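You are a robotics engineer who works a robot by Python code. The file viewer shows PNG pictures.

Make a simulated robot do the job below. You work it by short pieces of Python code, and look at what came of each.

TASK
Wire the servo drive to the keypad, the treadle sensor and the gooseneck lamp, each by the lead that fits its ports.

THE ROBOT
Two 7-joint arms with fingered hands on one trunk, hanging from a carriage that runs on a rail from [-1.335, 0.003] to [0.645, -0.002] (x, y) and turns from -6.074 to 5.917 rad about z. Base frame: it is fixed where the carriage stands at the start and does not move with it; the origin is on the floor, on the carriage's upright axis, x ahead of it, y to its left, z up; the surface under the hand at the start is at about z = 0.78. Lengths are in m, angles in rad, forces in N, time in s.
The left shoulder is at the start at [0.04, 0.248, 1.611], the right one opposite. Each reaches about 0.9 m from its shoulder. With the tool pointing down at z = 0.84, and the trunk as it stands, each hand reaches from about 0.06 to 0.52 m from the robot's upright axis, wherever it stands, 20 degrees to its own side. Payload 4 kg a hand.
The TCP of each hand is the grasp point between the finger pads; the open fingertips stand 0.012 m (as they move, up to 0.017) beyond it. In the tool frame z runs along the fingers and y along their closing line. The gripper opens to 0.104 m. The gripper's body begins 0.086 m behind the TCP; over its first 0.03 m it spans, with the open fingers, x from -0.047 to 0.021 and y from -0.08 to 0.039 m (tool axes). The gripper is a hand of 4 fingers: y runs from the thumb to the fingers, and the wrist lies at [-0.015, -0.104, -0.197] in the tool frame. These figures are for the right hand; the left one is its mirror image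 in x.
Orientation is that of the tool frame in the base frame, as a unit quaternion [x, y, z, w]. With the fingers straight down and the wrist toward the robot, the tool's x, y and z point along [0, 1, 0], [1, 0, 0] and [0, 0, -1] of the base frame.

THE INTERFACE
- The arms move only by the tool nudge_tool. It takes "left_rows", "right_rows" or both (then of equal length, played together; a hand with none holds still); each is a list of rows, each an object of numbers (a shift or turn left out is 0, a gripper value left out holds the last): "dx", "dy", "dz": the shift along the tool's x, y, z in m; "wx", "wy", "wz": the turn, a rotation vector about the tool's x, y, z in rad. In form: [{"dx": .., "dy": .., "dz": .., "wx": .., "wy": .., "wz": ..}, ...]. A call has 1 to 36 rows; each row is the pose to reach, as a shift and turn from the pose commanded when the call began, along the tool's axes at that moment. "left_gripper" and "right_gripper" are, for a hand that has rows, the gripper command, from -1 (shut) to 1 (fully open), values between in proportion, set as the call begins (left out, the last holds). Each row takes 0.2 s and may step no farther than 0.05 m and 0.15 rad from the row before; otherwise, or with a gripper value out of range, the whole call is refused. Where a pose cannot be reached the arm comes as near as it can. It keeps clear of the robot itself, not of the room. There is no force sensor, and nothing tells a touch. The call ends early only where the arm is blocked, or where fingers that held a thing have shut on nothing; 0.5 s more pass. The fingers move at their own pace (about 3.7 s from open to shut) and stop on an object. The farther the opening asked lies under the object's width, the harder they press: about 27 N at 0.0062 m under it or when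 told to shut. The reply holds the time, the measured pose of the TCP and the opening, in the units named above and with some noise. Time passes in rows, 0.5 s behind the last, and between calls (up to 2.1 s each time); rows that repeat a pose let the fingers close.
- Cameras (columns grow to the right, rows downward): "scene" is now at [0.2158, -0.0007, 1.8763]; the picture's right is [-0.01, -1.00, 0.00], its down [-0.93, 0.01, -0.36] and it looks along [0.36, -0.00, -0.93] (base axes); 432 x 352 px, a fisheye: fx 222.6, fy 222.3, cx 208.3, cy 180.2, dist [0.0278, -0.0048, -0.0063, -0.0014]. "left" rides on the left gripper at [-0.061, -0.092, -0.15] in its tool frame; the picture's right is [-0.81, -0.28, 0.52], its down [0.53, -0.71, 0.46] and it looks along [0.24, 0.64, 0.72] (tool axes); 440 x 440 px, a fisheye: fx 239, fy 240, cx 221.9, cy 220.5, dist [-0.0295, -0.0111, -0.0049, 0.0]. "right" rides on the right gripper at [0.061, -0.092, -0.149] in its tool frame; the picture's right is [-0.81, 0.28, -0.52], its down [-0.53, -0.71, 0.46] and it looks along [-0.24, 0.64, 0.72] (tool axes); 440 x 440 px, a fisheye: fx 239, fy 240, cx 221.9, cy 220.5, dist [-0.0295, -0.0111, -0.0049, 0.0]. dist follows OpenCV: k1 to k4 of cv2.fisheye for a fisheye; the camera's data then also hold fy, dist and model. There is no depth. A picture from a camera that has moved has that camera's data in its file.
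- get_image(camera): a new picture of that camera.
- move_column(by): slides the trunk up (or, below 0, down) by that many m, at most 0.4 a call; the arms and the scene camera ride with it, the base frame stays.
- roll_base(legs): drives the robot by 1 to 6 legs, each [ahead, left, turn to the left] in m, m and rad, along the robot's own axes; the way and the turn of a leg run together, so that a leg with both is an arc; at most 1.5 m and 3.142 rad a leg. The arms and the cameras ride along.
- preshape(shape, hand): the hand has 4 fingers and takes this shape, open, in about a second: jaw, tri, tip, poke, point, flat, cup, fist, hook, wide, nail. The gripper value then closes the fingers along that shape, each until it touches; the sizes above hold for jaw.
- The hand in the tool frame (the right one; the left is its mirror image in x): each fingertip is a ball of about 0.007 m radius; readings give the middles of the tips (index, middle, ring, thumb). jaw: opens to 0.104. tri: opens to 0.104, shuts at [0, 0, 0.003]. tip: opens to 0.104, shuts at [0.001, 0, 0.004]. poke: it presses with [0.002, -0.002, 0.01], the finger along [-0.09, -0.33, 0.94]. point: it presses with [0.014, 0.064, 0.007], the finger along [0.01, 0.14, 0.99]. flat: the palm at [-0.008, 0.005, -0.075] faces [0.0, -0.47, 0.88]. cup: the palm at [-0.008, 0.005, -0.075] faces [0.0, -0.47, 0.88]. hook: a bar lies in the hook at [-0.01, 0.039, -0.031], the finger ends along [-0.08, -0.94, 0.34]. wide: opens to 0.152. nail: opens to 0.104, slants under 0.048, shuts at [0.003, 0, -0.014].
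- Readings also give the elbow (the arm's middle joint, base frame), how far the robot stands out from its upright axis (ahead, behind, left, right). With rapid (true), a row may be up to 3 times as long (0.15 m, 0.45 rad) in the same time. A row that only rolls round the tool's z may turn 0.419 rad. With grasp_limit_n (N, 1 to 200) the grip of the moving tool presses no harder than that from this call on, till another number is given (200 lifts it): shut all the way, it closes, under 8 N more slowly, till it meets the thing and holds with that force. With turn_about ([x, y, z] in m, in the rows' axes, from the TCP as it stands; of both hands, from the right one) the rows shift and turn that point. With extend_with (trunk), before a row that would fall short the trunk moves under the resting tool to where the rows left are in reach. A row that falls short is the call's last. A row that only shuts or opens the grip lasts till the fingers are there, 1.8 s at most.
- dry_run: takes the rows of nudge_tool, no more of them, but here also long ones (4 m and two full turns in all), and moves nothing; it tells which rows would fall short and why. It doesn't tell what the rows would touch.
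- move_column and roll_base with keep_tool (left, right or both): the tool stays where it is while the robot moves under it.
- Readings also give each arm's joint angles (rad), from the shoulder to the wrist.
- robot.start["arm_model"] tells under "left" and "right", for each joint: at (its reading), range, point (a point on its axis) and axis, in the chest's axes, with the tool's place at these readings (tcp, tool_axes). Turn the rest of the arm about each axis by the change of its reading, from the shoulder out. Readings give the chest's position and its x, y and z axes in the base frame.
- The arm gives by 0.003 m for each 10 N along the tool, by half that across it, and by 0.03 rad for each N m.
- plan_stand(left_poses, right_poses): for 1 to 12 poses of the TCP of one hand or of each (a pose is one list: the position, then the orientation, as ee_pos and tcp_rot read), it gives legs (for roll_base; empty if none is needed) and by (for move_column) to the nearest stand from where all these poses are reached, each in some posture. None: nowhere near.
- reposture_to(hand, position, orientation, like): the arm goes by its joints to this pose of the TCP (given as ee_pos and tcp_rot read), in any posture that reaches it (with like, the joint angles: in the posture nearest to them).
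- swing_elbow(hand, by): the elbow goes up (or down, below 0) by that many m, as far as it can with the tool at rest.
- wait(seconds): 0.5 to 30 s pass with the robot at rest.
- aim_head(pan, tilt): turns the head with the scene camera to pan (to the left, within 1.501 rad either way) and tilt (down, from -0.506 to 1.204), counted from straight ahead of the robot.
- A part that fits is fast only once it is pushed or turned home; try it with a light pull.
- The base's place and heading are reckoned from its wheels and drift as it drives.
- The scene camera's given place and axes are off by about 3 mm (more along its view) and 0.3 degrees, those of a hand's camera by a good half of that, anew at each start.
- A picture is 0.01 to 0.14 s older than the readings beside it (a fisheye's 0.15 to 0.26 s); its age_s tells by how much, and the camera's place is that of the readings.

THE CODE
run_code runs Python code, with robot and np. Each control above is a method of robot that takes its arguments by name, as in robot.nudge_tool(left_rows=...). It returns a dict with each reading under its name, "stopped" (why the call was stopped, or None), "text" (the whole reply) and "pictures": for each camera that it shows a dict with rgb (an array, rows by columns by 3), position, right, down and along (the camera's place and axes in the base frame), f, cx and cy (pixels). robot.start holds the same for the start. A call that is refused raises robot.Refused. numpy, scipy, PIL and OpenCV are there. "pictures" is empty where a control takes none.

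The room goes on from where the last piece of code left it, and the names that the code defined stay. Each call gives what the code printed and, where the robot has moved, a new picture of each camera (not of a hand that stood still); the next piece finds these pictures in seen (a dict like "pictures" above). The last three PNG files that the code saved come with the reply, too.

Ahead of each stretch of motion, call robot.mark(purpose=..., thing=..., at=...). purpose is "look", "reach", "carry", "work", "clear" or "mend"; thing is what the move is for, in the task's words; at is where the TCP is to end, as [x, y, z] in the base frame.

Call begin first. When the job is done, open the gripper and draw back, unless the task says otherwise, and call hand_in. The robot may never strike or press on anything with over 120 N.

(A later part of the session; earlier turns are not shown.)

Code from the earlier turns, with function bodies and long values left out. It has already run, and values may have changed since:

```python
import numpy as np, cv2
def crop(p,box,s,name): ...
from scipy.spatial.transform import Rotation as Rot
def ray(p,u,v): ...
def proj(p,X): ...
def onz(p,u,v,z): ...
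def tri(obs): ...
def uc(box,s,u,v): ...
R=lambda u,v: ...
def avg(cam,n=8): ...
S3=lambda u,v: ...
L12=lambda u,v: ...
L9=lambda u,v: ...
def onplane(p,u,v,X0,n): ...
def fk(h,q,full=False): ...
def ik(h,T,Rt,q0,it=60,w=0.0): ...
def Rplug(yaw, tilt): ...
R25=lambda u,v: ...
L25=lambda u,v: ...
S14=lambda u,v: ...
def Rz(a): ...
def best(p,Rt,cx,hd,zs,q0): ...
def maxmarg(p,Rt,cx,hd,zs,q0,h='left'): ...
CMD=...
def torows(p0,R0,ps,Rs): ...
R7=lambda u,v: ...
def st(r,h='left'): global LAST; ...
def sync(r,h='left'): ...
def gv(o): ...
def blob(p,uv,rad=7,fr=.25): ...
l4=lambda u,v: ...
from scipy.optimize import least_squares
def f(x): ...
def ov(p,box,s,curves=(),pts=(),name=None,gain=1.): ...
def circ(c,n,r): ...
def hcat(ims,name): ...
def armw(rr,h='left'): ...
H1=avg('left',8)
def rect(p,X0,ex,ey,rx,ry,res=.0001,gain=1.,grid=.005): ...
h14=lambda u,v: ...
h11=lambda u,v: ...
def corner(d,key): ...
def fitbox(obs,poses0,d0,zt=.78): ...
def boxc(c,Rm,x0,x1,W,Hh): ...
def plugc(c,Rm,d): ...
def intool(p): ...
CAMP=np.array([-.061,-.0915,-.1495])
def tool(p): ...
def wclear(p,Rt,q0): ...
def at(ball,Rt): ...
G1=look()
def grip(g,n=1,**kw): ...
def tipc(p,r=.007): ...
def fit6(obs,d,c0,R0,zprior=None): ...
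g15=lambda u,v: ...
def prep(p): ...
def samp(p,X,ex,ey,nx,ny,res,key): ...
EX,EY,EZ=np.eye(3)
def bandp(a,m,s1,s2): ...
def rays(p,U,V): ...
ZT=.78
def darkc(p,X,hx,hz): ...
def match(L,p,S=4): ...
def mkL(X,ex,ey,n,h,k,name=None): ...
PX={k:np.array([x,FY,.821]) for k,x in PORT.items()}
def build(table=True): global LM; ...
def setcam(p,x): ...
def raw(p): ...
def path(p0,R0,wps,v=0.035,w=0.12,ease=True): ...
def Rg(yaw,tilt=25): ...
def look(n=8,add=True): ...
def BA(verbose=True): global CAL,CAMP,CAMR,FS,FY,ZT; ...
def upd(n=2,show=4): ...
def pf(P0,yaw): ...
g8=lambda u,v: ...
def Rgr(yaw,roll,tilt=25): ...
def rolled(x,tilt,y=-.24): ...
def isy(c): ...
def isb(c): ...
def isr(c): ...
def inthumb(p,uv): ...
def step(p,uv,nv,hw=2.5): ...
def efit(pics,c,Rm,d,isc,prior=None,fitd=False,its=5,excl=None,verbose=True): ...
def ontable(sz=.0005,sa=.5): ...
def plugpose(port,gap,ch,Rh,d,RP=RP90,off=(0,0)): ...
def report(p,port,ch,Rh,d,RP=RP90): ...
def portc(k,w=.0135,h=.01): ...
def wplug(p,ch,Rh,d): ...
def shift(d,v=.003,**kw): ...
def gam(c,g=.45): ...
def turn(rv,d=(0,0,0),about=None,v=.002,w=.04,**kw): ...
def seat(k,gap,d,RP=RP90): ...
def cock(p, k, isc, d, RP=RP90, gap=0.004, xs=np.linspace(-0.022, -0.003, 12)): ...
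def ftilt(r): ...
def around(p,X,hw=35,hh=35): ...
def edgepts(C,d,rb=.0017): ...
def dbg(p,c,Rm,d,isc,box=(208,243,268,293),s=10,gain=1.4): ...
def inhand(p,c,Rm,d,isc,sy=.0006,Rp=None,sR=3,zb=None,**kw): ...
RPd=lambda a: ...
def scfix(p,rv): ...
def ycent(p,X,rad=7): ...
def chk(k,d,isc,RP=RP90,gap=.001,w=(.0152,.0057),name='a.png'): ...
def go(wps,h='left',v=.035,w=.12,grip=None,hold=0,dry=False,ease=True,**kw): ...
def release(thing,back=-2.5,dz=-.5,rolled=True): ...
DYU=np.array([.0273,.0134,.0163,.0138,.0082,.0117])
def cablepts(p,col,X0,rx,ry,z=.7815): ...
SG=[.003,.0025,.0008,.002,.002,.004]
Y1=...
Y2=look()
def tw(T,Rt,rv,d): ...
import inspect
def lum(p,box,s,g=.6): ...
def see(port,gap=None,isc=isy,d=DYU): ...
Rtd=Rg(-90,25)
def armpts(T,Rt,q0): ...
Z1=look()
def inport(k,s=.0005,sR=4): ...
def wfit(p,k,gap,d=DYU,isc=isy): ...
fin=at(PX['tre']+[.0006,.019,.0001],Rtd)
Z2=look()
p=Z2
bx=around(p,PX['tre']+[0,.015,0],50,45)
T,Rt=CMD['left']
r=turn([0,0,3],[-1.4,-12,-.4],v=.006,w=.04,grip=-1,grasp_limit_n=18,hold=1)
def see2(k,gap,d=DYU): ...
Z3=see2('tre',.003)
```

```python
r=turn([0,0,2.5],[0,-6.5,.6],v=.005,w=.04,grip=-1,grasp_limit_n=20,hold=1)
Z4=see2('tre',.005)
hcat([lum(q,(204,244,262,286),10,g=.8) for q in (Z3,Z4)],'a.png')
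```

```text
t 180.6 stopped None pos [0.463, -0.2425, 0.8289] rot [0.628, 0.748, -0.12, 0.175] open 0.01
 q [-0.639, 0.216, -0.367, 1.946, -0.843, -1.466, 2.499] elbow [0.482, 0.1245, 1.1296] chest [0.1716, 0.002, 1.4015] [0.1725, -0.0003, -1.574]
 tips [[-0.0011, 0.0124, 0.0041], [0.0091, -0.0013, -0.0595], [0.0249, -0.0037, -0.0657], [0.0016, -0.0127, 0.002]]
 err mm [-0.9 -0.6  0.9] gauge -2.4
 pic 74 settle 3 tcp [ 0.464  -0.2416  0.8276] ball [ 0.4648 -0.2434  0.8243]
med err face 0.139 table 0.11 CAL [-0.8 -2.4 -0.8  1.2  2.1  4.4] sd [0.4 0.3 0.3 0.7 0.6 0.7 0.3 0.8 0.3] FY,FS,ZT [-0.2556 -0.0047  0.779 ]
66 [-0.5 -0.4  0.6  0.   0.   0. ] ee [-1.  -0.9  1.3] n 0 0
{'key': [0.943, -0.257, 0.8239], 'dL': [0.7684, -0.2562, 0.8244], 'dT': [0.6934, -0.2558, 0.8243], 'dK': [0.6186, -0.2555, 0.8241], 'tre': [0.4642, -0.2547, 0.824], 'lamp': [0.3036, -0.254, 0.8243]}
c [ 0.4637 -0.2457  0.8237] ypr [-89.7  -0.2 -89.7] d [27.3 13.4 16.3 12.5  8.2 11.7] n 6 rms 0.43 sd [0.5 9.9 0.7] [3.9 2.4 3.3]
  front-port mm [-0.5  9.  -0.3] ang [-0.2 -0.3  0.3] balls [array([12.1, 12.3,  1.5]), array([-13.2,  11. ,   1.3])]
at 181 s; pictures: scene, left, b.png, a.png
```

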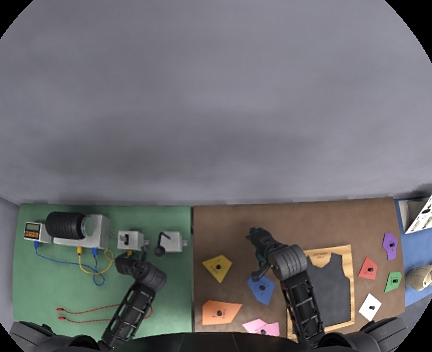

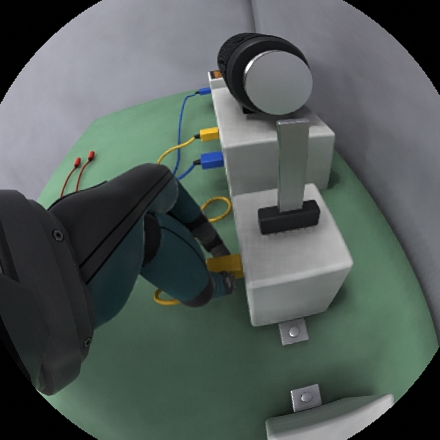

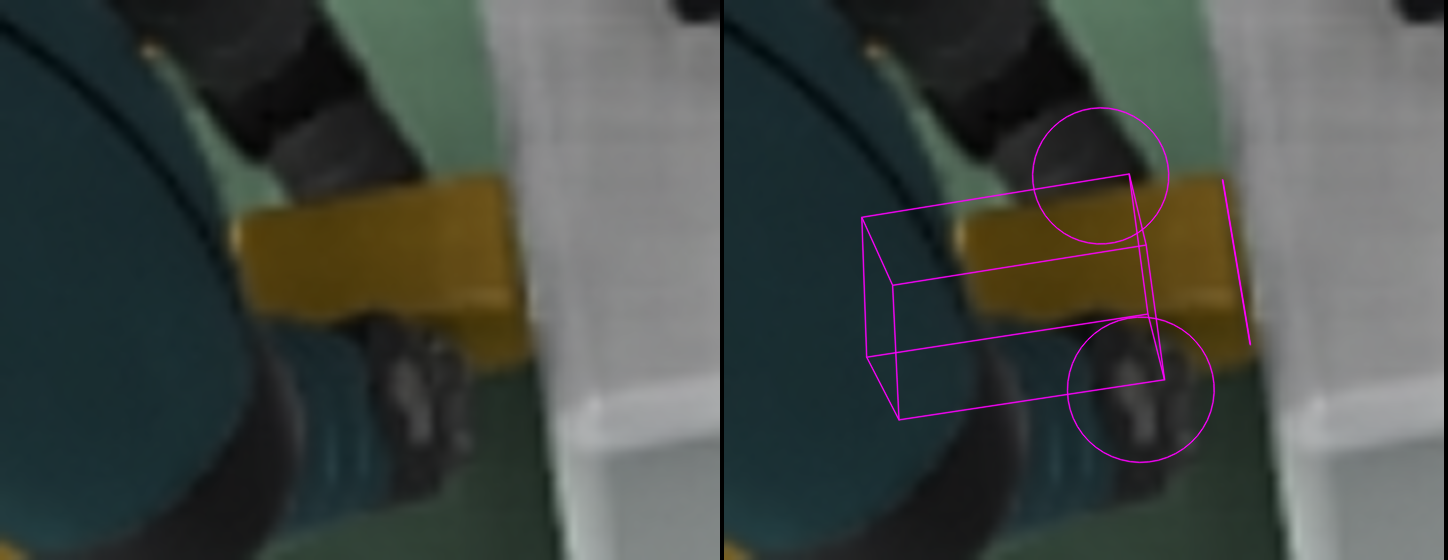

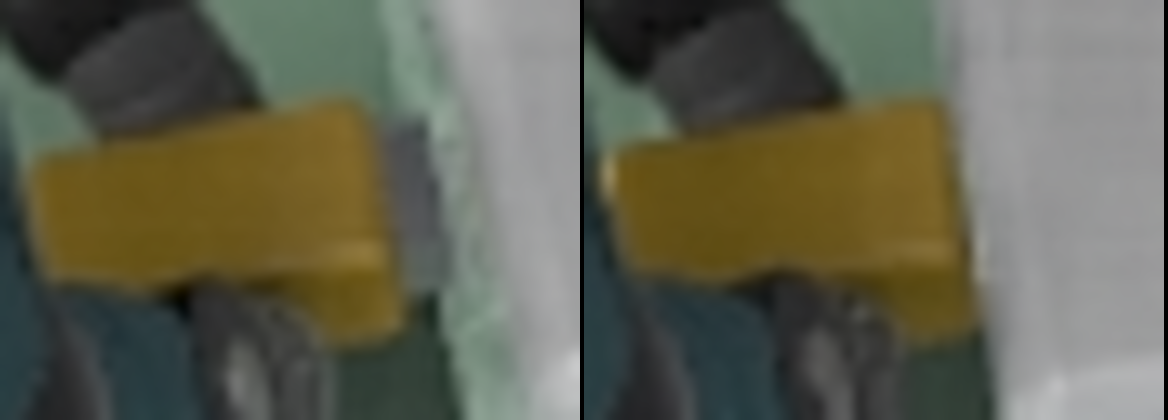

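```python
T,Rt=CMD['left']
robot.mark(purpose='work',thing='light pull on the yellow plug in the treadle sensor',at=(T+[0,.004,0]).tolist())
r=turn([0,0,-5],[0,15.8,-.4],v=.009,w=.06,hold=1)
Z5=see2('tre',.0003)
hcat([lum(q,(204,244,262,286),10,g=.8) for q in (Z4,Z5)],'a.png')
# red plugs in the stored close pictures
RED=[np.array([.815,.039,.786]),np.array([.806,.078,.786])]
ims=[]
for q in (Y1,Y2,H1,G1,Z5):
    X=(RED[0]+RED[1])/2;print(proj(q,X),np.linalg.norm(q['position']-X))
    ims.append(ov(q,around(q,X,35,35),5,pts=RED,gain=1.2))
hcat(ims,'c.png')
```

```text
t 181.7 stopped None pos [0.4641, -0.2376, 0.8279] rot [0.659, 0.72, -0.132, 0.173] open 0.0096
 q [-0.684, 0.267, -0.377, 1.969, -0.852, -1.4, 2.498] elbow [0.4934, 0.135, 1.1376] chest [0.1712, -0.0009, 1.4012] [0.1725, -0.0003, -1.574]
 tips [[-0.0007, 0.0111, 0.0036], [0.0091, -0.0013, -0.0595], [0.0249, -0.0037, -0.0657], [-0.0005, -0.0147, 0.0017]]
 err mm [  0.4 -11.4   0. ] gauge 0.3
 pic 75 settle 1 tcp [ 0.4639 -0.238   0.8274] ball [ 0.4645 -0.2398  0.8241]
med err face 0.144 table 0.118 CAL [-0.8 -2.4 -0.9  1.1  2.   4.1] sd [0.4 0.3 0.3 0.7 0.6 0.7 0.3 0.8 0.3] FY,FS,ZT [-0.2556 -0.0047  0.7791]
67 [0.1 0.2 0.3 0.  0.  0. ] ee [0.2 0.4 0.5] n 0 0
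{'key': [0.9431, -0.257, 0.8238], 'dL': [0.7684, -0.2562, 0.8243], 'dT': [0.6935, -0.2558, 0.8243], 'dK': [0.6187, -0.2555, 0.824], 'tre': [0.4643, -0.2548, 0.824], 'lamp': [0.3038, -0.254, 0.8243]}
c [ 0.4636 -0.2549  0.8235] ypr [-89.4  -0.4 -89.5] d [27.3 13.4 16.3 12.5  8.2 11.7] n 17 rms 0.31 sd [0.3 0.2 0.4] [1.6 2.2 3.1]
  front-port mm [-0.7 -0.1 -0.5] ang [-0.4 -0.5  0.6] balls [array([11.1, 15.9,  1.1]), array([-14.8,  14.4,   1.8])]
[284.8148 192.0909] 0.3259933986213736
[316.4412 171.6144] 0.27232714943685454
[264.2476 170.0046] 0.33893223238843034
[260.8329 136.3397] 0.3018411532763238
[ 68.9443 168.0941] 0.572989642645985
at 182 s; pictures: scene, right, left, b.png, a.png, c.png
```

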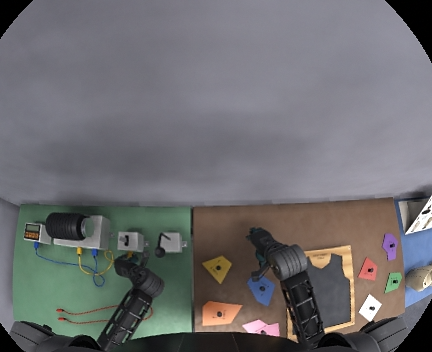

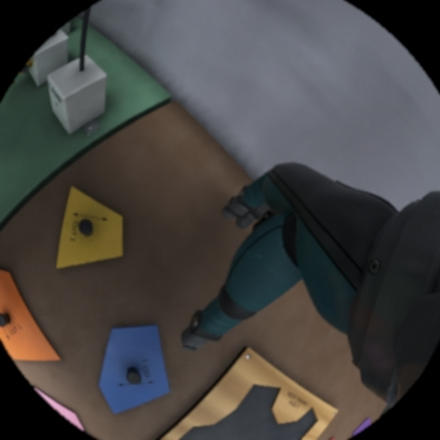

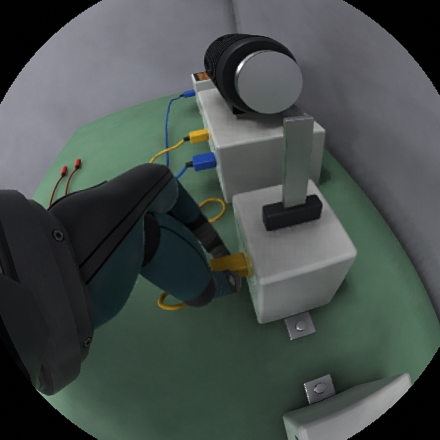

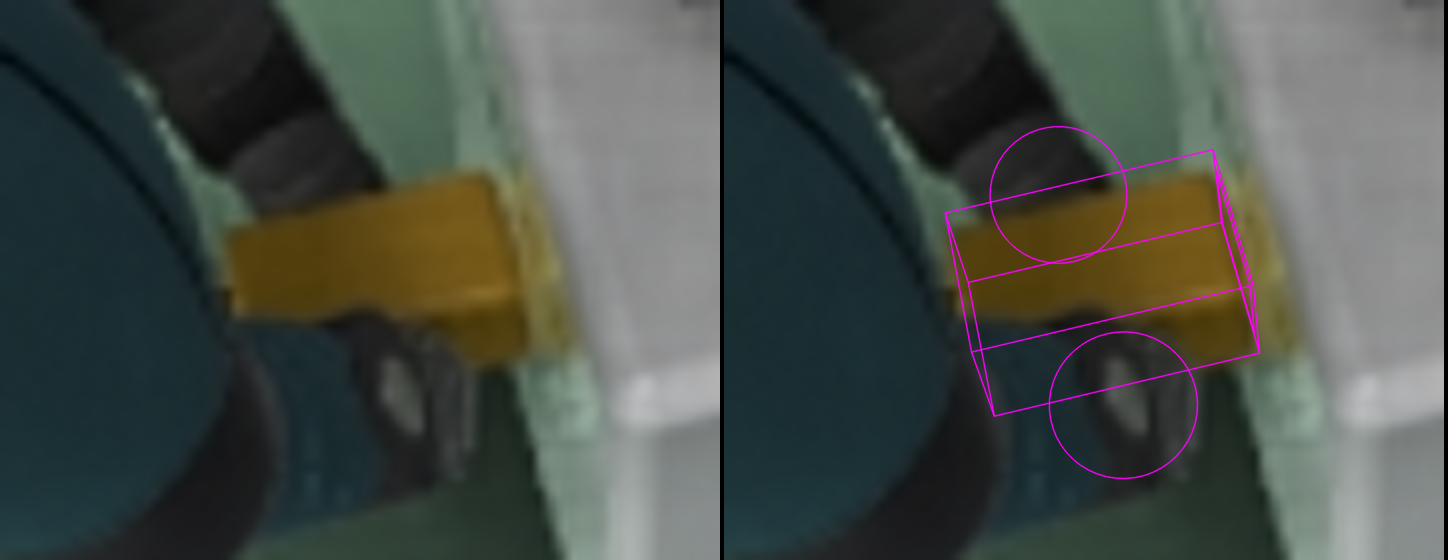

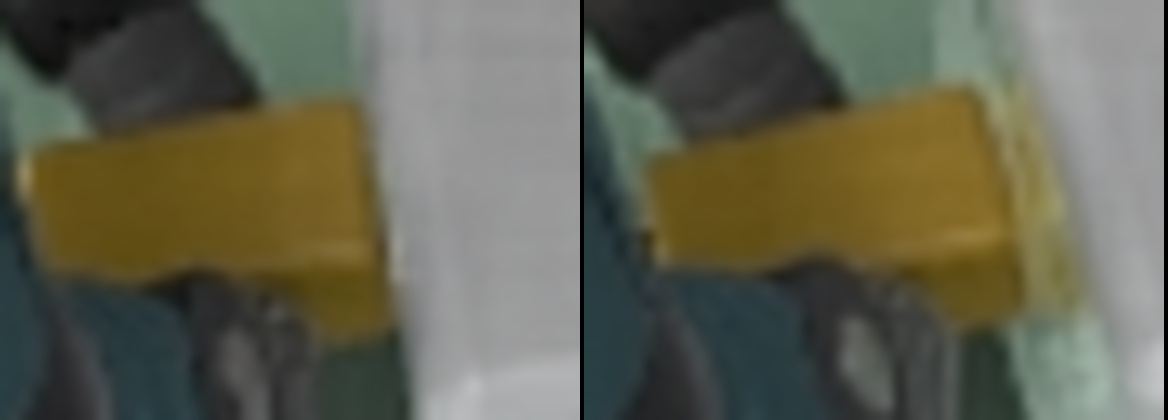

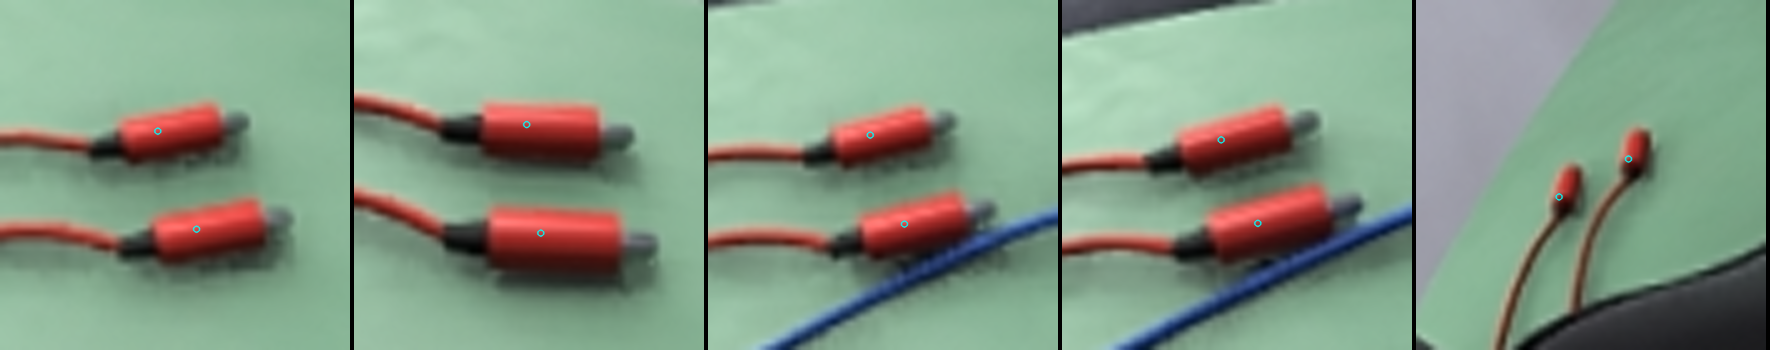

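```python
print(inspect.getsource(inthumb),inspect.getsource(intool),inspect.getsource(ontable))
def cylpts(C,d):
    # d = body length, body dia, tip length, tip dia; frame origin at the body's front, x along the plug
    L,D,l,dd=d;rho=np.hypot(C[1],C[2]);f0=np.arctan2(C[2],C[1]);out=[]
    for s in(1,-1):
        for part,r_,xs in(('B',D/2,np.linspace(-L+.003,-.003,11)),('T',dd/2,np.linspace(.0025,l-.003,4))):
            f=f0+s*np.arccos(r_/rho);n=np.array([0,np.cos(f),np.sin(f)])
            for x in xs:out.append((EX*x+r_*n,n,part,'side'))
    for part,x,sg,r_,rb in(('B',0,1,D/2,.0008),('B',-L,-1,D/2,.0008),('T',l,1,dd/2-.0008,.0005)):
        far=(C[0]-x)*sg>0
        for a in (np.radians([-50,-40,-30,-18,-6,6,18,30,40,50]) if part=='B' else np.radians([-25,0,25])):
            f=f0+a+(np.pi if far else 0);n=np.array([0,np.cos(f),np.sin(f)]);X=EX*(x-sg*rb)+(r_-rb)*n
            m=np.cross(np.cross(EX,n),C-X);m/=np.linalg.norm(m);m*=np.sign(m[0])*sg
            out.append((X+rb*m,m,part,'front' if sg>0 else 'rear'))
    return out
def cfit(pics,c,Rm,d,prior=None,fitd=False,its=6,excl=None,verbose=True):
    c=np.array(c,float);d=np.array(d,float);d0=d.copy()
    for it in range(its):
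        ms=[];Cs={id(p):Rm.T@(p['position']-c) for p in pics}
        for p in pics:
            for i,(X,m,part,kind) in enumerate(cylpts(Cs[id(p)],d)):
                uv=proj(p,c+Rm@X);nv=proj(p,c+Rm@(X+m*1e-4))-uv;nv/=np.linalg.norm(nv)
                if inthumb(p,uv+2*nv) or inthumb(p,uv-2*nv) or (excl and excl(p,X,uv,part,kind)):continue
                s,ci,co,con=step(p,uv,nv,3.5 if it<2 else 2.2)
                if con<14:continue
                if part=='B' and not(isr(ci) and not isr(co)):continue
                if part=='T' and (isr(ci) or isr(co) or it<1):continue
                ms.append((p,i,uv+s*nv,nv,.25*(1.6 if con<30 else 1)))
        n=9 if fitd else 5
        def f(x):
            R2=Rm@Rot.from_rotvec([0,x[3],x[4]]).as_matrix();dd=d+x[5:] if fitd else d
            E={k:cylpts(C,dd) for k,C in Cs.items()}
            e=np.array([(proj(p,c+x[:3]+R2@E[id(p)][i][0])-uv)@nv/sg for p,i,uv,nv,sg in ms]);e=np.sign(e)*np.sqrt(2*np.log1p(e**2/2))
            return np.r_[e,prior(c+x[:3],R2,dd) if prior else [],(dd-d0)/.0015 if fitd else [],x[:3]/.01,x[3:5]/.3]
        s=least_squares(f,np.zeros(n),x_scale=([.001]*3+[.03]*2+[.001]*4)[:n],max_nfev=12)
        c=c+s.x[:3];Rm=Rm@Rot.from_rotvec([0,s.x[3],s.x[4]]).as_matrix()
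        if fitd:d=d+s.x[5:]
    sd=np.sqrt(np.diag(np.linalg.inv(s.jac.T@s.jac)))
    if verbose:print('c',c,'ypr',Rot.from_matrix(Rm).as_euler('ZYX',degrees=True).round(1),'d',(d*1e3).round(2),'n',len(ms),'rms',np.sqrt(np.mean(s.fun[:len(ms)]**2)).round(2),'sd',(sd[:3]*1e3).round(1),np.degrees(sd[3:5]).round(1))
    return c,Rm,d
def cylc(p,c,Rm,d):
    C=Rm.T@(p['position']-c);f0=np.arctan2(C[2],C[1]);a=Rm[:,0];o=[circ(c,a,d[1]/2),circ(c-a*d[0],a,d[1]/2),circ(c+a*d[2],a,d[3]/2)]
    for s in(1,-1):
        n=Rm@[0,np.cos(f0+s*np.pi/2),np.sin(f0+s*np.pi/2)];o+=[[c+n*d[1]/2,c+n*d[1]/2-a*d[0]],[c+n*d[3]/2,c+n*d[3]/2+a*d[2]]]
    return o
def ctable(sz=.0004,sa=1.): return lambda c,R,d:np.array([((c-R[:,0]*d[0]/2)[2]-ZT-d[1]/2)/sz,R[2,0]/np.radians(sa)])
DR=np.array([.0275,.0135,.009,.0055]);RF=[];ims=[]
for X,yw in zip(RED,(12,13)):
    c,Rm,d=cfit([Y1,Y2,H1,G1],X+Rz(yw)[:,0]*.016,Rz(yw),DR,ctable(),fitd=True);RF.append((c,Rm,d))
    ims+=[ov(q,around(q,c-Rm[:,0]*.01,24,16),9,cylc(q,c,Rm,d),gain=1.1) for q in(Y2,G1)]
hcat(ims,'a.png')
```

```text
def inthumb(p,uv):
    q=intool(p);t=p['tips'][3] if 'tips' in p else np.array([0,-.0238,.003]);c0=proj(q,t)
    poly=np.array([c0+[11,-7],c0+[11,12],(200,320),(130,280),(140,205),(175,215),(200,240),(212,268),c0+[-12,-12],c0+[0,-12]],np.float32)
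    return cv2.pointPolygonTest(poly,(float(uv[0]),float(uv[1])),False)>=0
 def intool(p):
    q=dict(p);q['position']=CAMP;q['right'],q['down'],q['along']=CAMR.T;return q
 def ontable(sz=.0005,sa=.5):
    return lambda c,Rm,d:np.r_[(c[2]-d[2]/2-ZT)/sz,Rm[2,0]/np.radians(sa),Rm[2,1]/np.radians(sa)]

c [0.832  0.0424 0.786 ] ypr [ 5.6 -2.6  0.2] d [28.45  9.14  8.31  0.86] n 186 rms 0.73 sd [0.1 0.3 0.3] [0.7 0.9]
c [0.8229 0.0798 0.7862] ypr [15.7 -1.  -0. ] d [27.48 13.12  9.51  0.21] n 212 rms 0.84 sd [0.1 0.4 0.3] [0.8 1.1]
at 182 s; pictures: a.png
```

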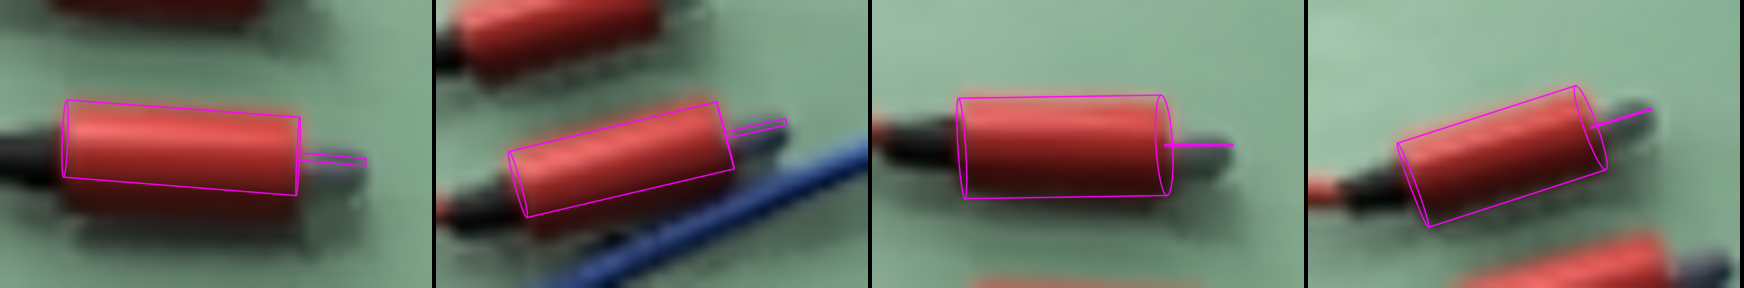

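```python
def prof(p,uv,nv,s):
    tv=np.array([-nv[1],nv[0]]);G=(uv+s[None,:,None]*nv+np.array([-.7,0,.7])[:,None,None]*tv).astype(np.float32)
    return cv2.remap(p['f32'],G[...,0],G[...,1],cv2.INTER_CUBIC).mean(0)
def redstep(p,uv,nv,hw):
    s=np.linspace(-hw,hw,41);pr=prof(p,uv,nv,s);k=(pr[:,0]-pr[:,1])/(pr[:,0]+pr[:,1]+8)
    ki,ko=k[:12].max(),k[-6:].mean()
    if ki<.2 or ko>.08:return None
    th=(ki+ko)/2;j=np.where(k>th)[0][-1]
    if j>=40:return None
    s0=s[j]+(k[j]-th)/(k[j]-k[j+1])*(s[1]-s[0])
    s1,ci,co,con=step(p,uv+s0*nv,nv,1.6)
    return s0+(s1 if con>35 else 0)*.7
def cfit(pics,c,Rm,d,prior=None,fitd=False,its=6,excl=None,verbose=True,tip=True):
    c=np.array(c,float);d=np.array(d,float);d0=d.copy()
    for it in range(its):
        ms=[];Cs={id(p):Rm.T@(p['position']-c) for p in pics}
        for p in pics:
            for i,(X,m,part,kind) in enumerate(cylpts(Cs[id(p)],d)):
                uv=proj(p,c+Rm@X);nv=proj(p,c+Rm@(X+m*1e-4))-uv;nv/=np.linalg.norm(nv)
                if inthumb(p,uv+1.5*nv) or inthumb(p,uv-2*nv) or (excl and excl(p,X,uv,part,kind)):continue
                if part=='B':
                    s=redstep(p,uv,nv,6 if it<2 else 3.2);sg=.25
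                    if s is None:continue
                else:
                    if it<3 or not tip:continue
                    s,ci,co,con=step(p,uv,nv,1.8);sg=.35
                    if con<30 or isr(ci) or isr(co):continue
                ms.append((p,i,uv+s*nv,nv,sg))
        n=9 if fitd else 5
        def f(x):
            R2=Rm@Rot.from_rotvec([0,x[3],x[4]]).as_matrix();dd=d+x[5:] if fitd else d
            E={k:cylpts(C,dd) for k,C in Cs.items()}
            e=np.array([(proj(p,c+x[:3]+R2@E[id(p)][i][0])-uv)@nv/sg for p,i,uv,nv,sg in ms]);e=np.sign(e)*np.sqrt(2*np.log1p(e**2/2))
            return np.r_[e,prior(c+x[:3],R2,dd) if prior else [],(dd-d0)/[.0015,.0015,.001,.0003] if fitd else [],x[:3]/.01,x[3:5]/.3]
        s=least_squares(f,np.zeros(n),x_scale=([.001]*3+[.03]*2+[.001]*4)[:n],max_nfev=12)
        c=c+s.x[:3];Rm=Rm@Rot.from_rotvec([0,s.x[3],s.x[4]]).as_matrix()
        if fitd:d=d+s.x[5:]
    sd=np.sqrt(np.diag(np.linalg.inv(s.jac.T@s.jac)));cfit.ms=ms
    if verbose:print('c',c,'ypr',Rot.from_matrix(Rm).as_euler('ZYX',degrees=True).round(1),'d',(d*1e3).round(2),'n',len(ms),'rms',np.sqrt(np.mean(s.fun[:len(ms)]**2)).round(2),'sd',(sd[:3]*1e3).round(1),np.degrees(sd[3:5]).round(1))
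    return c,Rm,d
DR=np.array([.0275,.0145,.009,.0055]);RF=[];ims=[]
for X,yw in zip(RED,(10,13)):
    c,Rm,d=cfit([Y1,Y2,H1,G1],X+Rz(yw)[:,0]*.017,Rz(yw),DR,ctable(),fitd=True);RF.append((c,Rm,d))
    ims+=[ov(q,around(q,c-Rm[:,0]*.01,24,16),9,cylc(q,c,Rm,d),gain=1.1) for q in(Y2,G1)]
hcat(ims,'a.png')
hcat([ov(q,around(q,RF[0][0]+[-.01,.02,0],24,20),12,cylc(q,*RF[0])+cylc(q,*RF[1]),gain=1.1) for q in (Z1,Z5)],'b.png')
```

```text
c [0.8318 0.0401 0.786 ] ypr [ 9.9 -0.   0. ] d [28.46 12.92  8.63  5.15] n 201 rms 0.81 sd [0.1 0.3 0.3] [0.5 0.6]
c [0.8231 0.0798 0.7853] ypr [12.4  0.9 -0. ] d [28.1  12.44  9.05  4.86] n 200 rms 0.69 sd [0.1 0.4 0.3] [0.8 1.1]
at 182 s; pictures: a.png, b.png
```

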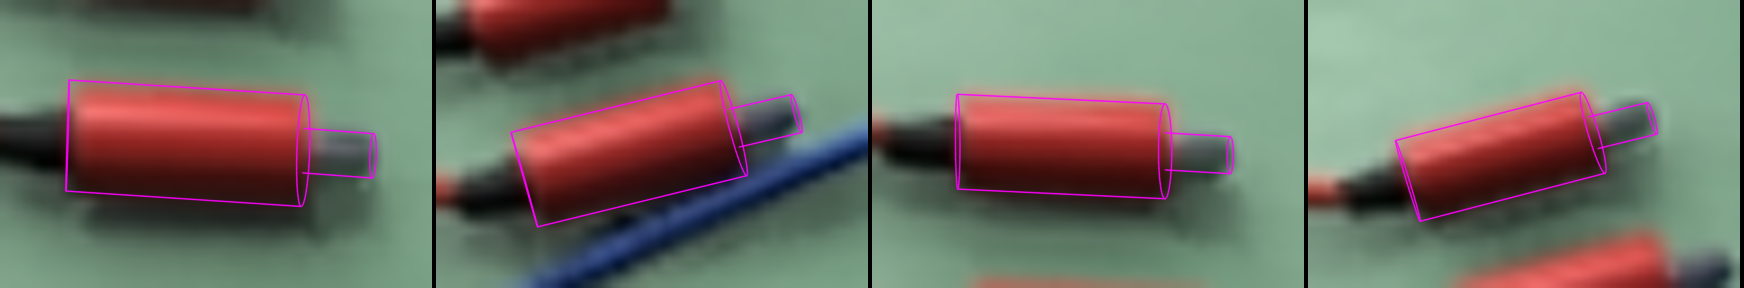

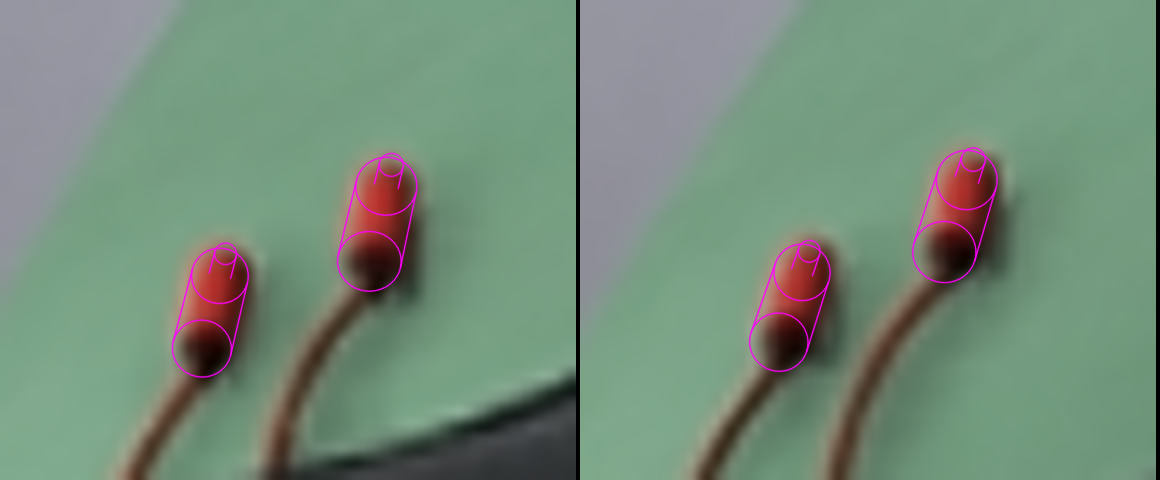

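```python
DR=np.array([.0278,.0131,.009,.0053])
go([at(PX['lamp']+[0,.04,.02],Rtd),at(PX['lamp']+[0,.002,0],Rg(-85,25))],dry=True)
T,Rt=CMD['left']
robot.mark(purpose='clear',thing='yellow plug in the treadle sensor',at=(T+[0,.015,.035]).tolist())
r=shift([0,-1.5,0],v=.004,grip=gv(.026),hold=2)
if r['left_opening']>.02:
    T,Rt=CMD['left']
    c,Rm,_=RF[0];Rr=Rgr(10,-6,25);gp=c-Rm[:,0]*.0145;gp[2]=ZT+.009
    robot.mark(purpose='reach',thing='red lead plug for the gooseneck lamp',at=at(gp,Rr)[0].tolist())
    r=go([(T+[0,.010,.028],Rt),at([.53,-.17,.89],Rgr(-68,0,25)),at([.74,-.01,.865],Rgr(-8,-5,25)),at(gp+[-.008,-.001,.03],Rr)],v=[.014,.03,.035,.025],w=.12)
    D1=look(add=False);p=D1
    ims=[]
    for i in(0,1):
        RF[i]=cfit([p],RF[i][0],RF[i][1],DR,ctable(.0003,.7),fitd=True)
    ov(p,around(p,RF[0][0]+[-.012,.015,0],50,45),9,cylc(p,*RF[0])+cylc(p,*RF[1])+tipc(p),name='a.png')
```

```text
8 rows every row is in reach
left fingertips at the last pose, as now bent (base frame): [[0.315, -0.249, 0.826], [0.294, -0.216, 0.878], [0.289, -0.199, 0.877], [0.29, -0.252, 0.827]]
t 183.0 stopped None pos [0.464, -0.237, 0.8294] rot [0.66, 0.719, -0.132, 0.172] open 0.0287
 q [-0.684, 0.265, -0.379, 1.972, -0.852, -1.403, 2.496] elbow [0.4955, 0.1344, 1.1385] chest [0.171, -0.0007, 1.4012] [0.1725, -0.0003, -1.574]
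 tips [[0.0007, 0.021, 0.004], [0.0094, -0.0041, -0.0501], [0.0249, -0.0067, -0.0559], [-0.0003, -0.0224, 0.0027]]
 err mm [0.  2.3 1.8] gauge 0.0
t 187.5 stopped None pos [0.8076, 0.0385, 0.8226] rot [-0.132, 0.967, -0.007, 0.216] open 0.0284
 q [-0.688, 0.168, 0.768, 1.62, -0.002, -1.607, 2.862] elbow [0.4953, 0.14, 1.1412] chest [0.1711, -0.0007, 1.4008] [0.1725, -0.0003, -1.574]
 tips [[0.0007, 0.021, 0.004], [0.0093, -0.0042, -0.0464], [0.0249, -0.0067, -0.0559], [-0.0003, -0.0224, 0.0027]]
 err mm [-0.1  2.4  1.2] gauge 0.0
 pic 76 settle 2 tcp [0.8064 0.0379 0.8227] ball [0.8081 0.0384 0.8194]
c [0.8309 0.0398 0.7855] ypr [10.5 -0.   0. ] d [27.8  12.86  8.79  5.3 ] n 25 rms 0.4 sd [0.1 0.2 0.3] [0.7 0.9]
c [0.8225 0.0792 0.7854] ypr [13.9  0.  -0. ] d [27.77 12.59  8.88  4.95] n 36 rms 0.65 sd [0.1 0.2 0.3] [0.7 0.8]
at 187 s; pictures: scene, left, a.png
```

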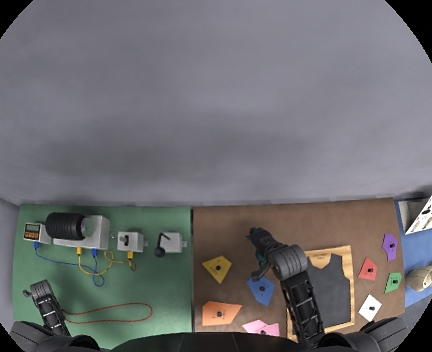

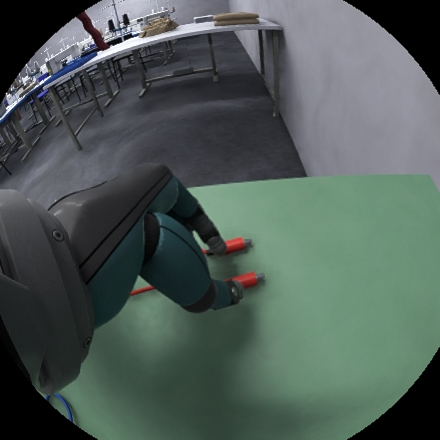

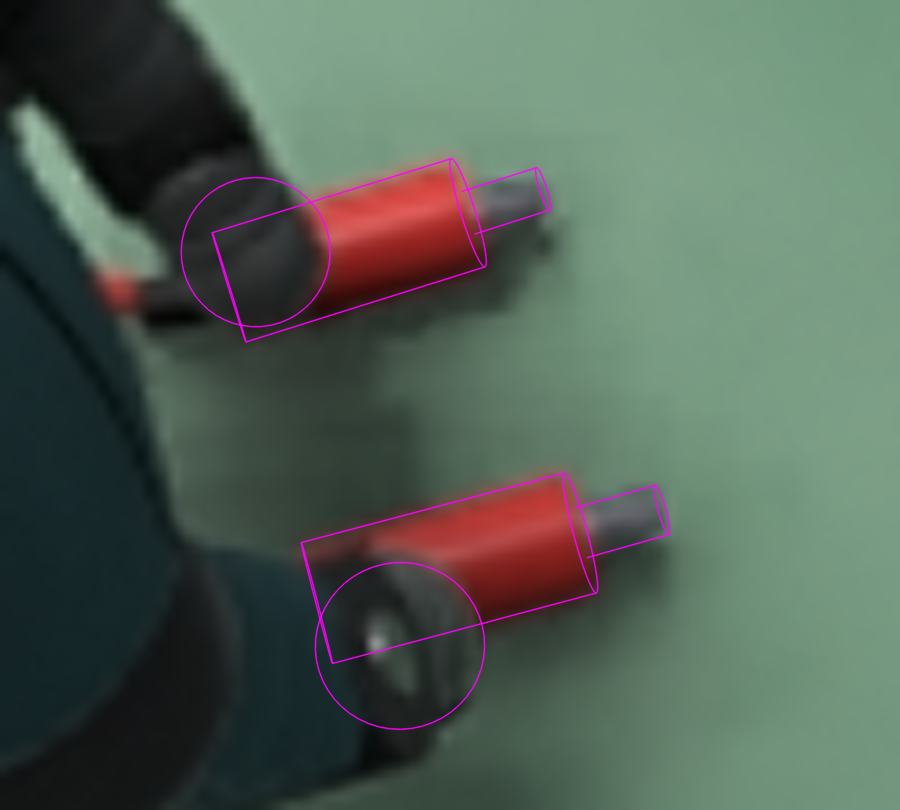

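```python
DR=np.array([.0278,.0128,.0089,.0052])
c,Rm,_=RF[0];Rr=Rgr(10,-5,25);gp=c-Rm[:,0]*.0145;gp[2]=ZT+.009
r=go([at(gp,Rr)],v=.011,grip=gv(.021))
D2=look(add=False);p=D2
c,Rm,_=cfit([p],c,Rm,DR,ctable(.0003,.7))
c2,Rm2,_=cfit([p],RF[1][0],RF[1][1],DR,ctable(.0003,.7))
print('balls in plug frame',[(Rm.T@(p['T']+p['R']@t-c)*1e3).round(1) for t in p['tips'][[0,3]]],'ee-T',((p['ee']-p['T'])*1e3).round(1))
ov(p,around(p,RF[0][0]+[-.012,.015,0],50,45),9,cylc(p,c,Rm,DR)+cylc(p,*RF[1])+tipc(p),name='a.png')
```

```text
t 188.7 stopped None pos [0.8161, 0.0369, 0.794] rot [-0.135, 0.967, 0.003, 0.218] open 0.0185
 q [-0.63, 0.211, 0.731, 1.478, -0.016, -1.553, 2.894] elbow [0.5092, 0.1206, 1.1335] chest [0.1713, 0.0005, 1.4013] [0.1725, -0.0003, -1.574]
 tips [[0.0, 0.0169, 0.0044], [0.0093, -0.0042, -0.0464], [0.0253, -0.0072, -0.0538], [0.0003, -0.0181, 0.0032]]
 err mm [1.2 0.4 2.6] gauge 0.0
 pic 77 settle 1 tcp [0.8165 0.036  0.792 ] ball [0.8182 0.0367 0.7887]
c [0.8316 0.0402 0.7856] ypr [12.3 -0.3 -0. ] d [27.8 12.8  8.9  5.2] n 31 rms 0.77 sd [0.1 0.2 0.3] [0.7 0.6]
c [0.8233 0.079  0.7854] ypr [12.6  0.  -0. ] d [27.8 12.8  8.9  5.2] n 30 rms 0.74 sd [0.1 0.3 0.3] [0.7 0.9]
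balls in plug frame [array([-14.7,  15.9,   1.6]), array([-13.7, -19. ,   4.4])] ee-T [-0.4  0.9  2. ]
at 189 s; pictures: scene, left, a.png
```

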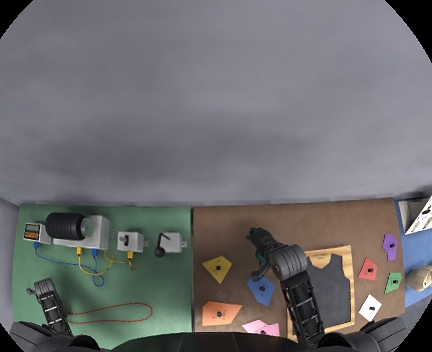

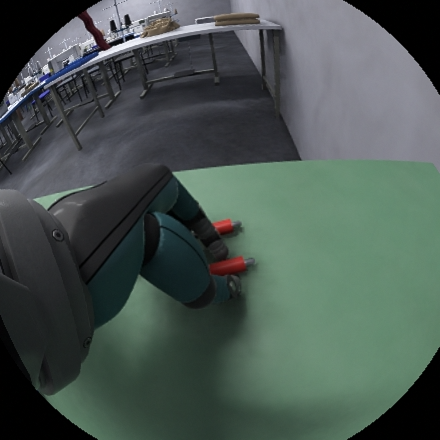

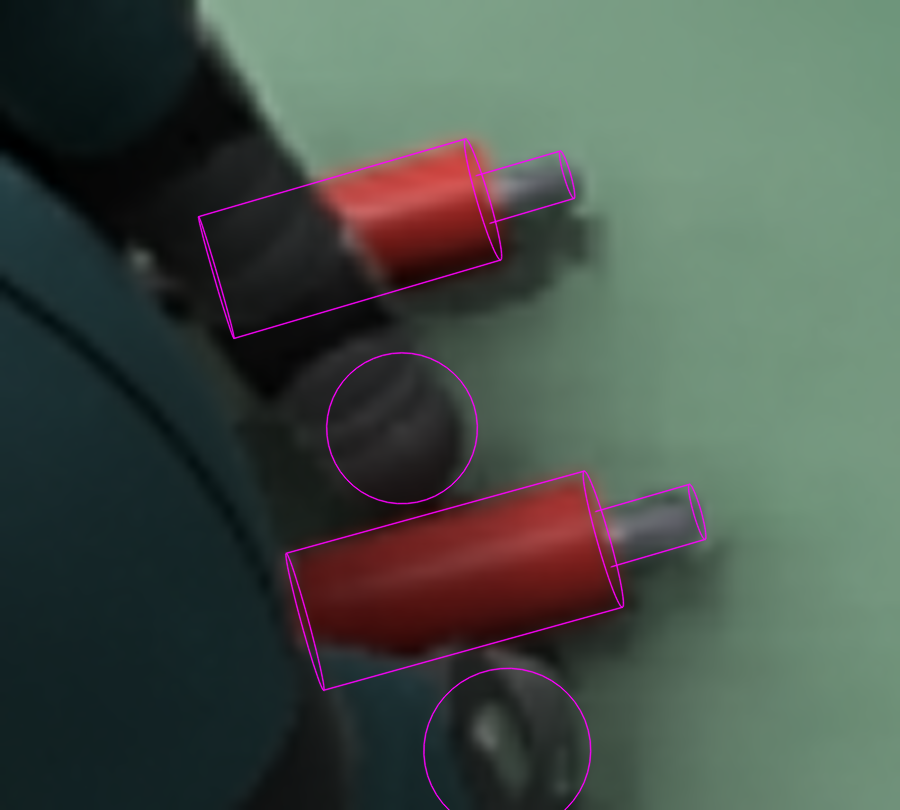

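```python
r=shift([-.3,.2,-1.5],v=.003,grip=-1,grasp_limit_n=7.5,hold=3)
D3=look(add=False);p=D3
c,Rm,_=cfit([p],c,Rm,DR,ctable(.0003,.7))
print('balls in plug frame',[(Rm.T@(p['T']+p['R']@t-c)*1e3).round(1) for t in p['tips'][[0,3]]],'ee-T',((p['ee']-p['T'])*1e3).round(1))
ch=p['R'].T@(c-p['T']);Rh=p['R'].T@Rm;print(ch,Rot.from_matrix(Rh).as_euler('ZYX',degrees=True))
hcat([ov(q,(195,225,275,305),9,gain=1.5) for q in (D2,D3)],'a.png')
```

```text
t 190.2 stopped None pos [0.8154, 0.0378, 0.7915] rot [-0.135, 0.967, 0.003, 0.217] open 0.0089
 q [-0.628, 0.211, 0.731, 1.473, -0.017, -1.55, 2.894] elbow [0.5092, 0.1206, 1.1335] chest [0.1714, 0.0006, 1.4012] [0.1725, -0.0003, -1.574]
 tips [[-0.0003, 0.0103, 0.0045], [0.0077, -0.0043, -0.052], [0.0245, -0.0073, -0.0606], [0.0003, -0.0123, 0.0031]]
 err mm [-0.8  1.6  1. ] gauge -0.1
 pic 78 settle 2 tcp [0.8169 0.037  0.7919] ball [0.8187 0.0376 0.7885]
c [0.8323 0.0395 0.7855] ypr [11.8 -0.1 -0. ] d [27.8 12.8  8.9  5.2] n 27 rms 0.77 sd [0.1 0.2 0.3] [0.7 0.6]
balls in plug frame [array([-14. ,  10.9,   1.9]), array([-13.8, -11.7,   4.1])] ee-T [-1.5  0.8 -0.4]
[-0.0113 -0.0013  0.0124] [-176.0612  -24.9756 -178.6817]
at 190 s; pictures: scene, left, a.png
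```

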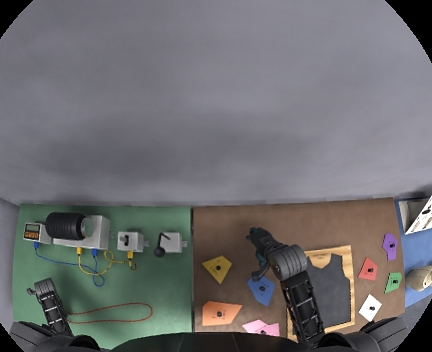

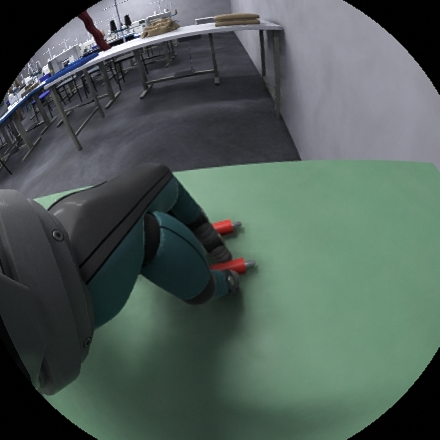

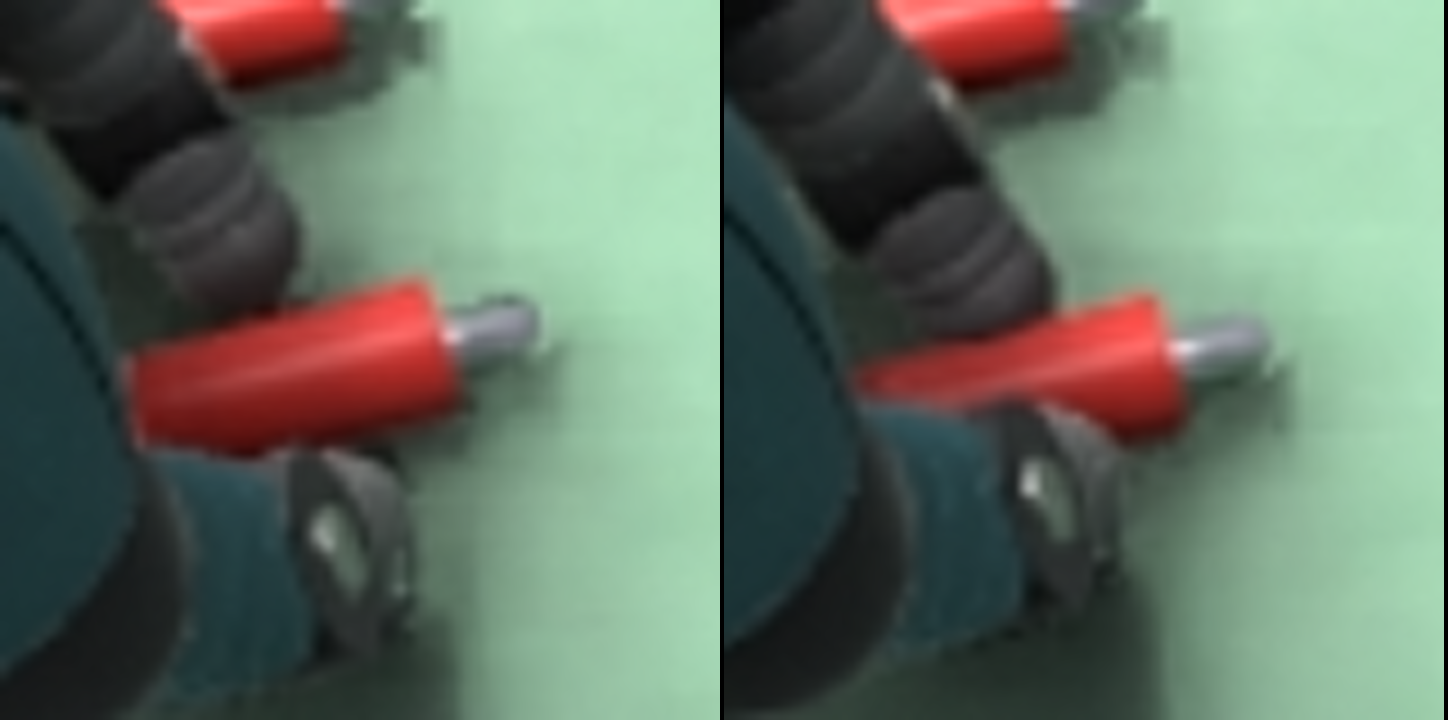

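```python
T,Rt=CMD['left']
robot.mark(purpose='carry',thing='red lead plug to the gooseneck lamp port',at=at(PX['lamp']+[0,.026,.003],Rtd)[0].tolist())
r=go([(T+[-.002,-.001,.022],Rt)],v=.008,grip=-1,grasp_limit_n=11)
D4=look(add=False);p=D4
def rhand(p,c,Rm,zb=.003,sz=.0008,sR=4,**kw):
    q=intool(p);ti,tt=p['tips'][0],p['tips'][3];u=(ti-tt)/np.linalg.norm(ti-tt);mid=(ti+tt)/2+u*.0005;a0=Rm[:,0].copy()
    def pr(c_,R_,d_):
        a=R_[:,0];y=u-a*(a@u);y/=np.linalg.norm(y);z=np.cross(a,y);m=mid-c_
        return np.r_[m@y/.0006,(m@z-zb)/sz,np.cross(a,a0)/np.radians(sR)]
    c,Rm,_=cfit([q],c,Rm,DR,pr,**kw);print('  balls in plug frame',(Rm.T@(ti-c)*1e3).round(1),(Rm.T@(tt-c)*1e3).round(1),'cam',(Rm.T@(CAMP-c)*1e3).round(1));return c,Rm
c_,R_=rhand(p,ch,Rh)
hcat([ov(q,(195,225,275,305),9,cylc(q,q['T']+q['R']@ch,q['R']@Rh,DR),gain=1.5) for q in (D3,D4)],'a.png')
```

```text
t 191.4 stopped None pos [0.8138, 0.0365, 0.8129] rot [-0.135, 0.967, 0.001, 0.217] open 0.0083
 q [-0.66, 0.195, 0.756, 1.559, -0.009, -1.602, 2.875] elbow [0.5052, 0.1337, 1.1373] chest [0.1712, 0.0006, 1.4012] [0.1725, -0.0003, -1.574]
 tips [[-0.0003, 0.0103, 0.0045], [0.0078, -0.0033, -0.0571], [0.0247, -0.0038, -0.0639], [0.0003, -0.0123, 0.0031]]
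 err mm [-1.1  0.5 -1. ] gauge -0.1
 pic 79 settle 1 tcp [0.8142 0.0362 0.813 ] ball [0.816  0.0368 0.8097]
c [-0.0112 -0.0024  0.012 ] ypr [-173.4  -22.5 -179.8] d [27.8 12.8  8.9  5.2] n 31 rms 0.97 sd [0.3 0.4 0.6] [1.7 0.9]
  balls in plug frame [-14.2  11.4   2.1] [-12.9 -11.1   4.3] cam [ -5.8 -84.3 173.6]
at 191 s; pictures: scene, left, a.png
```

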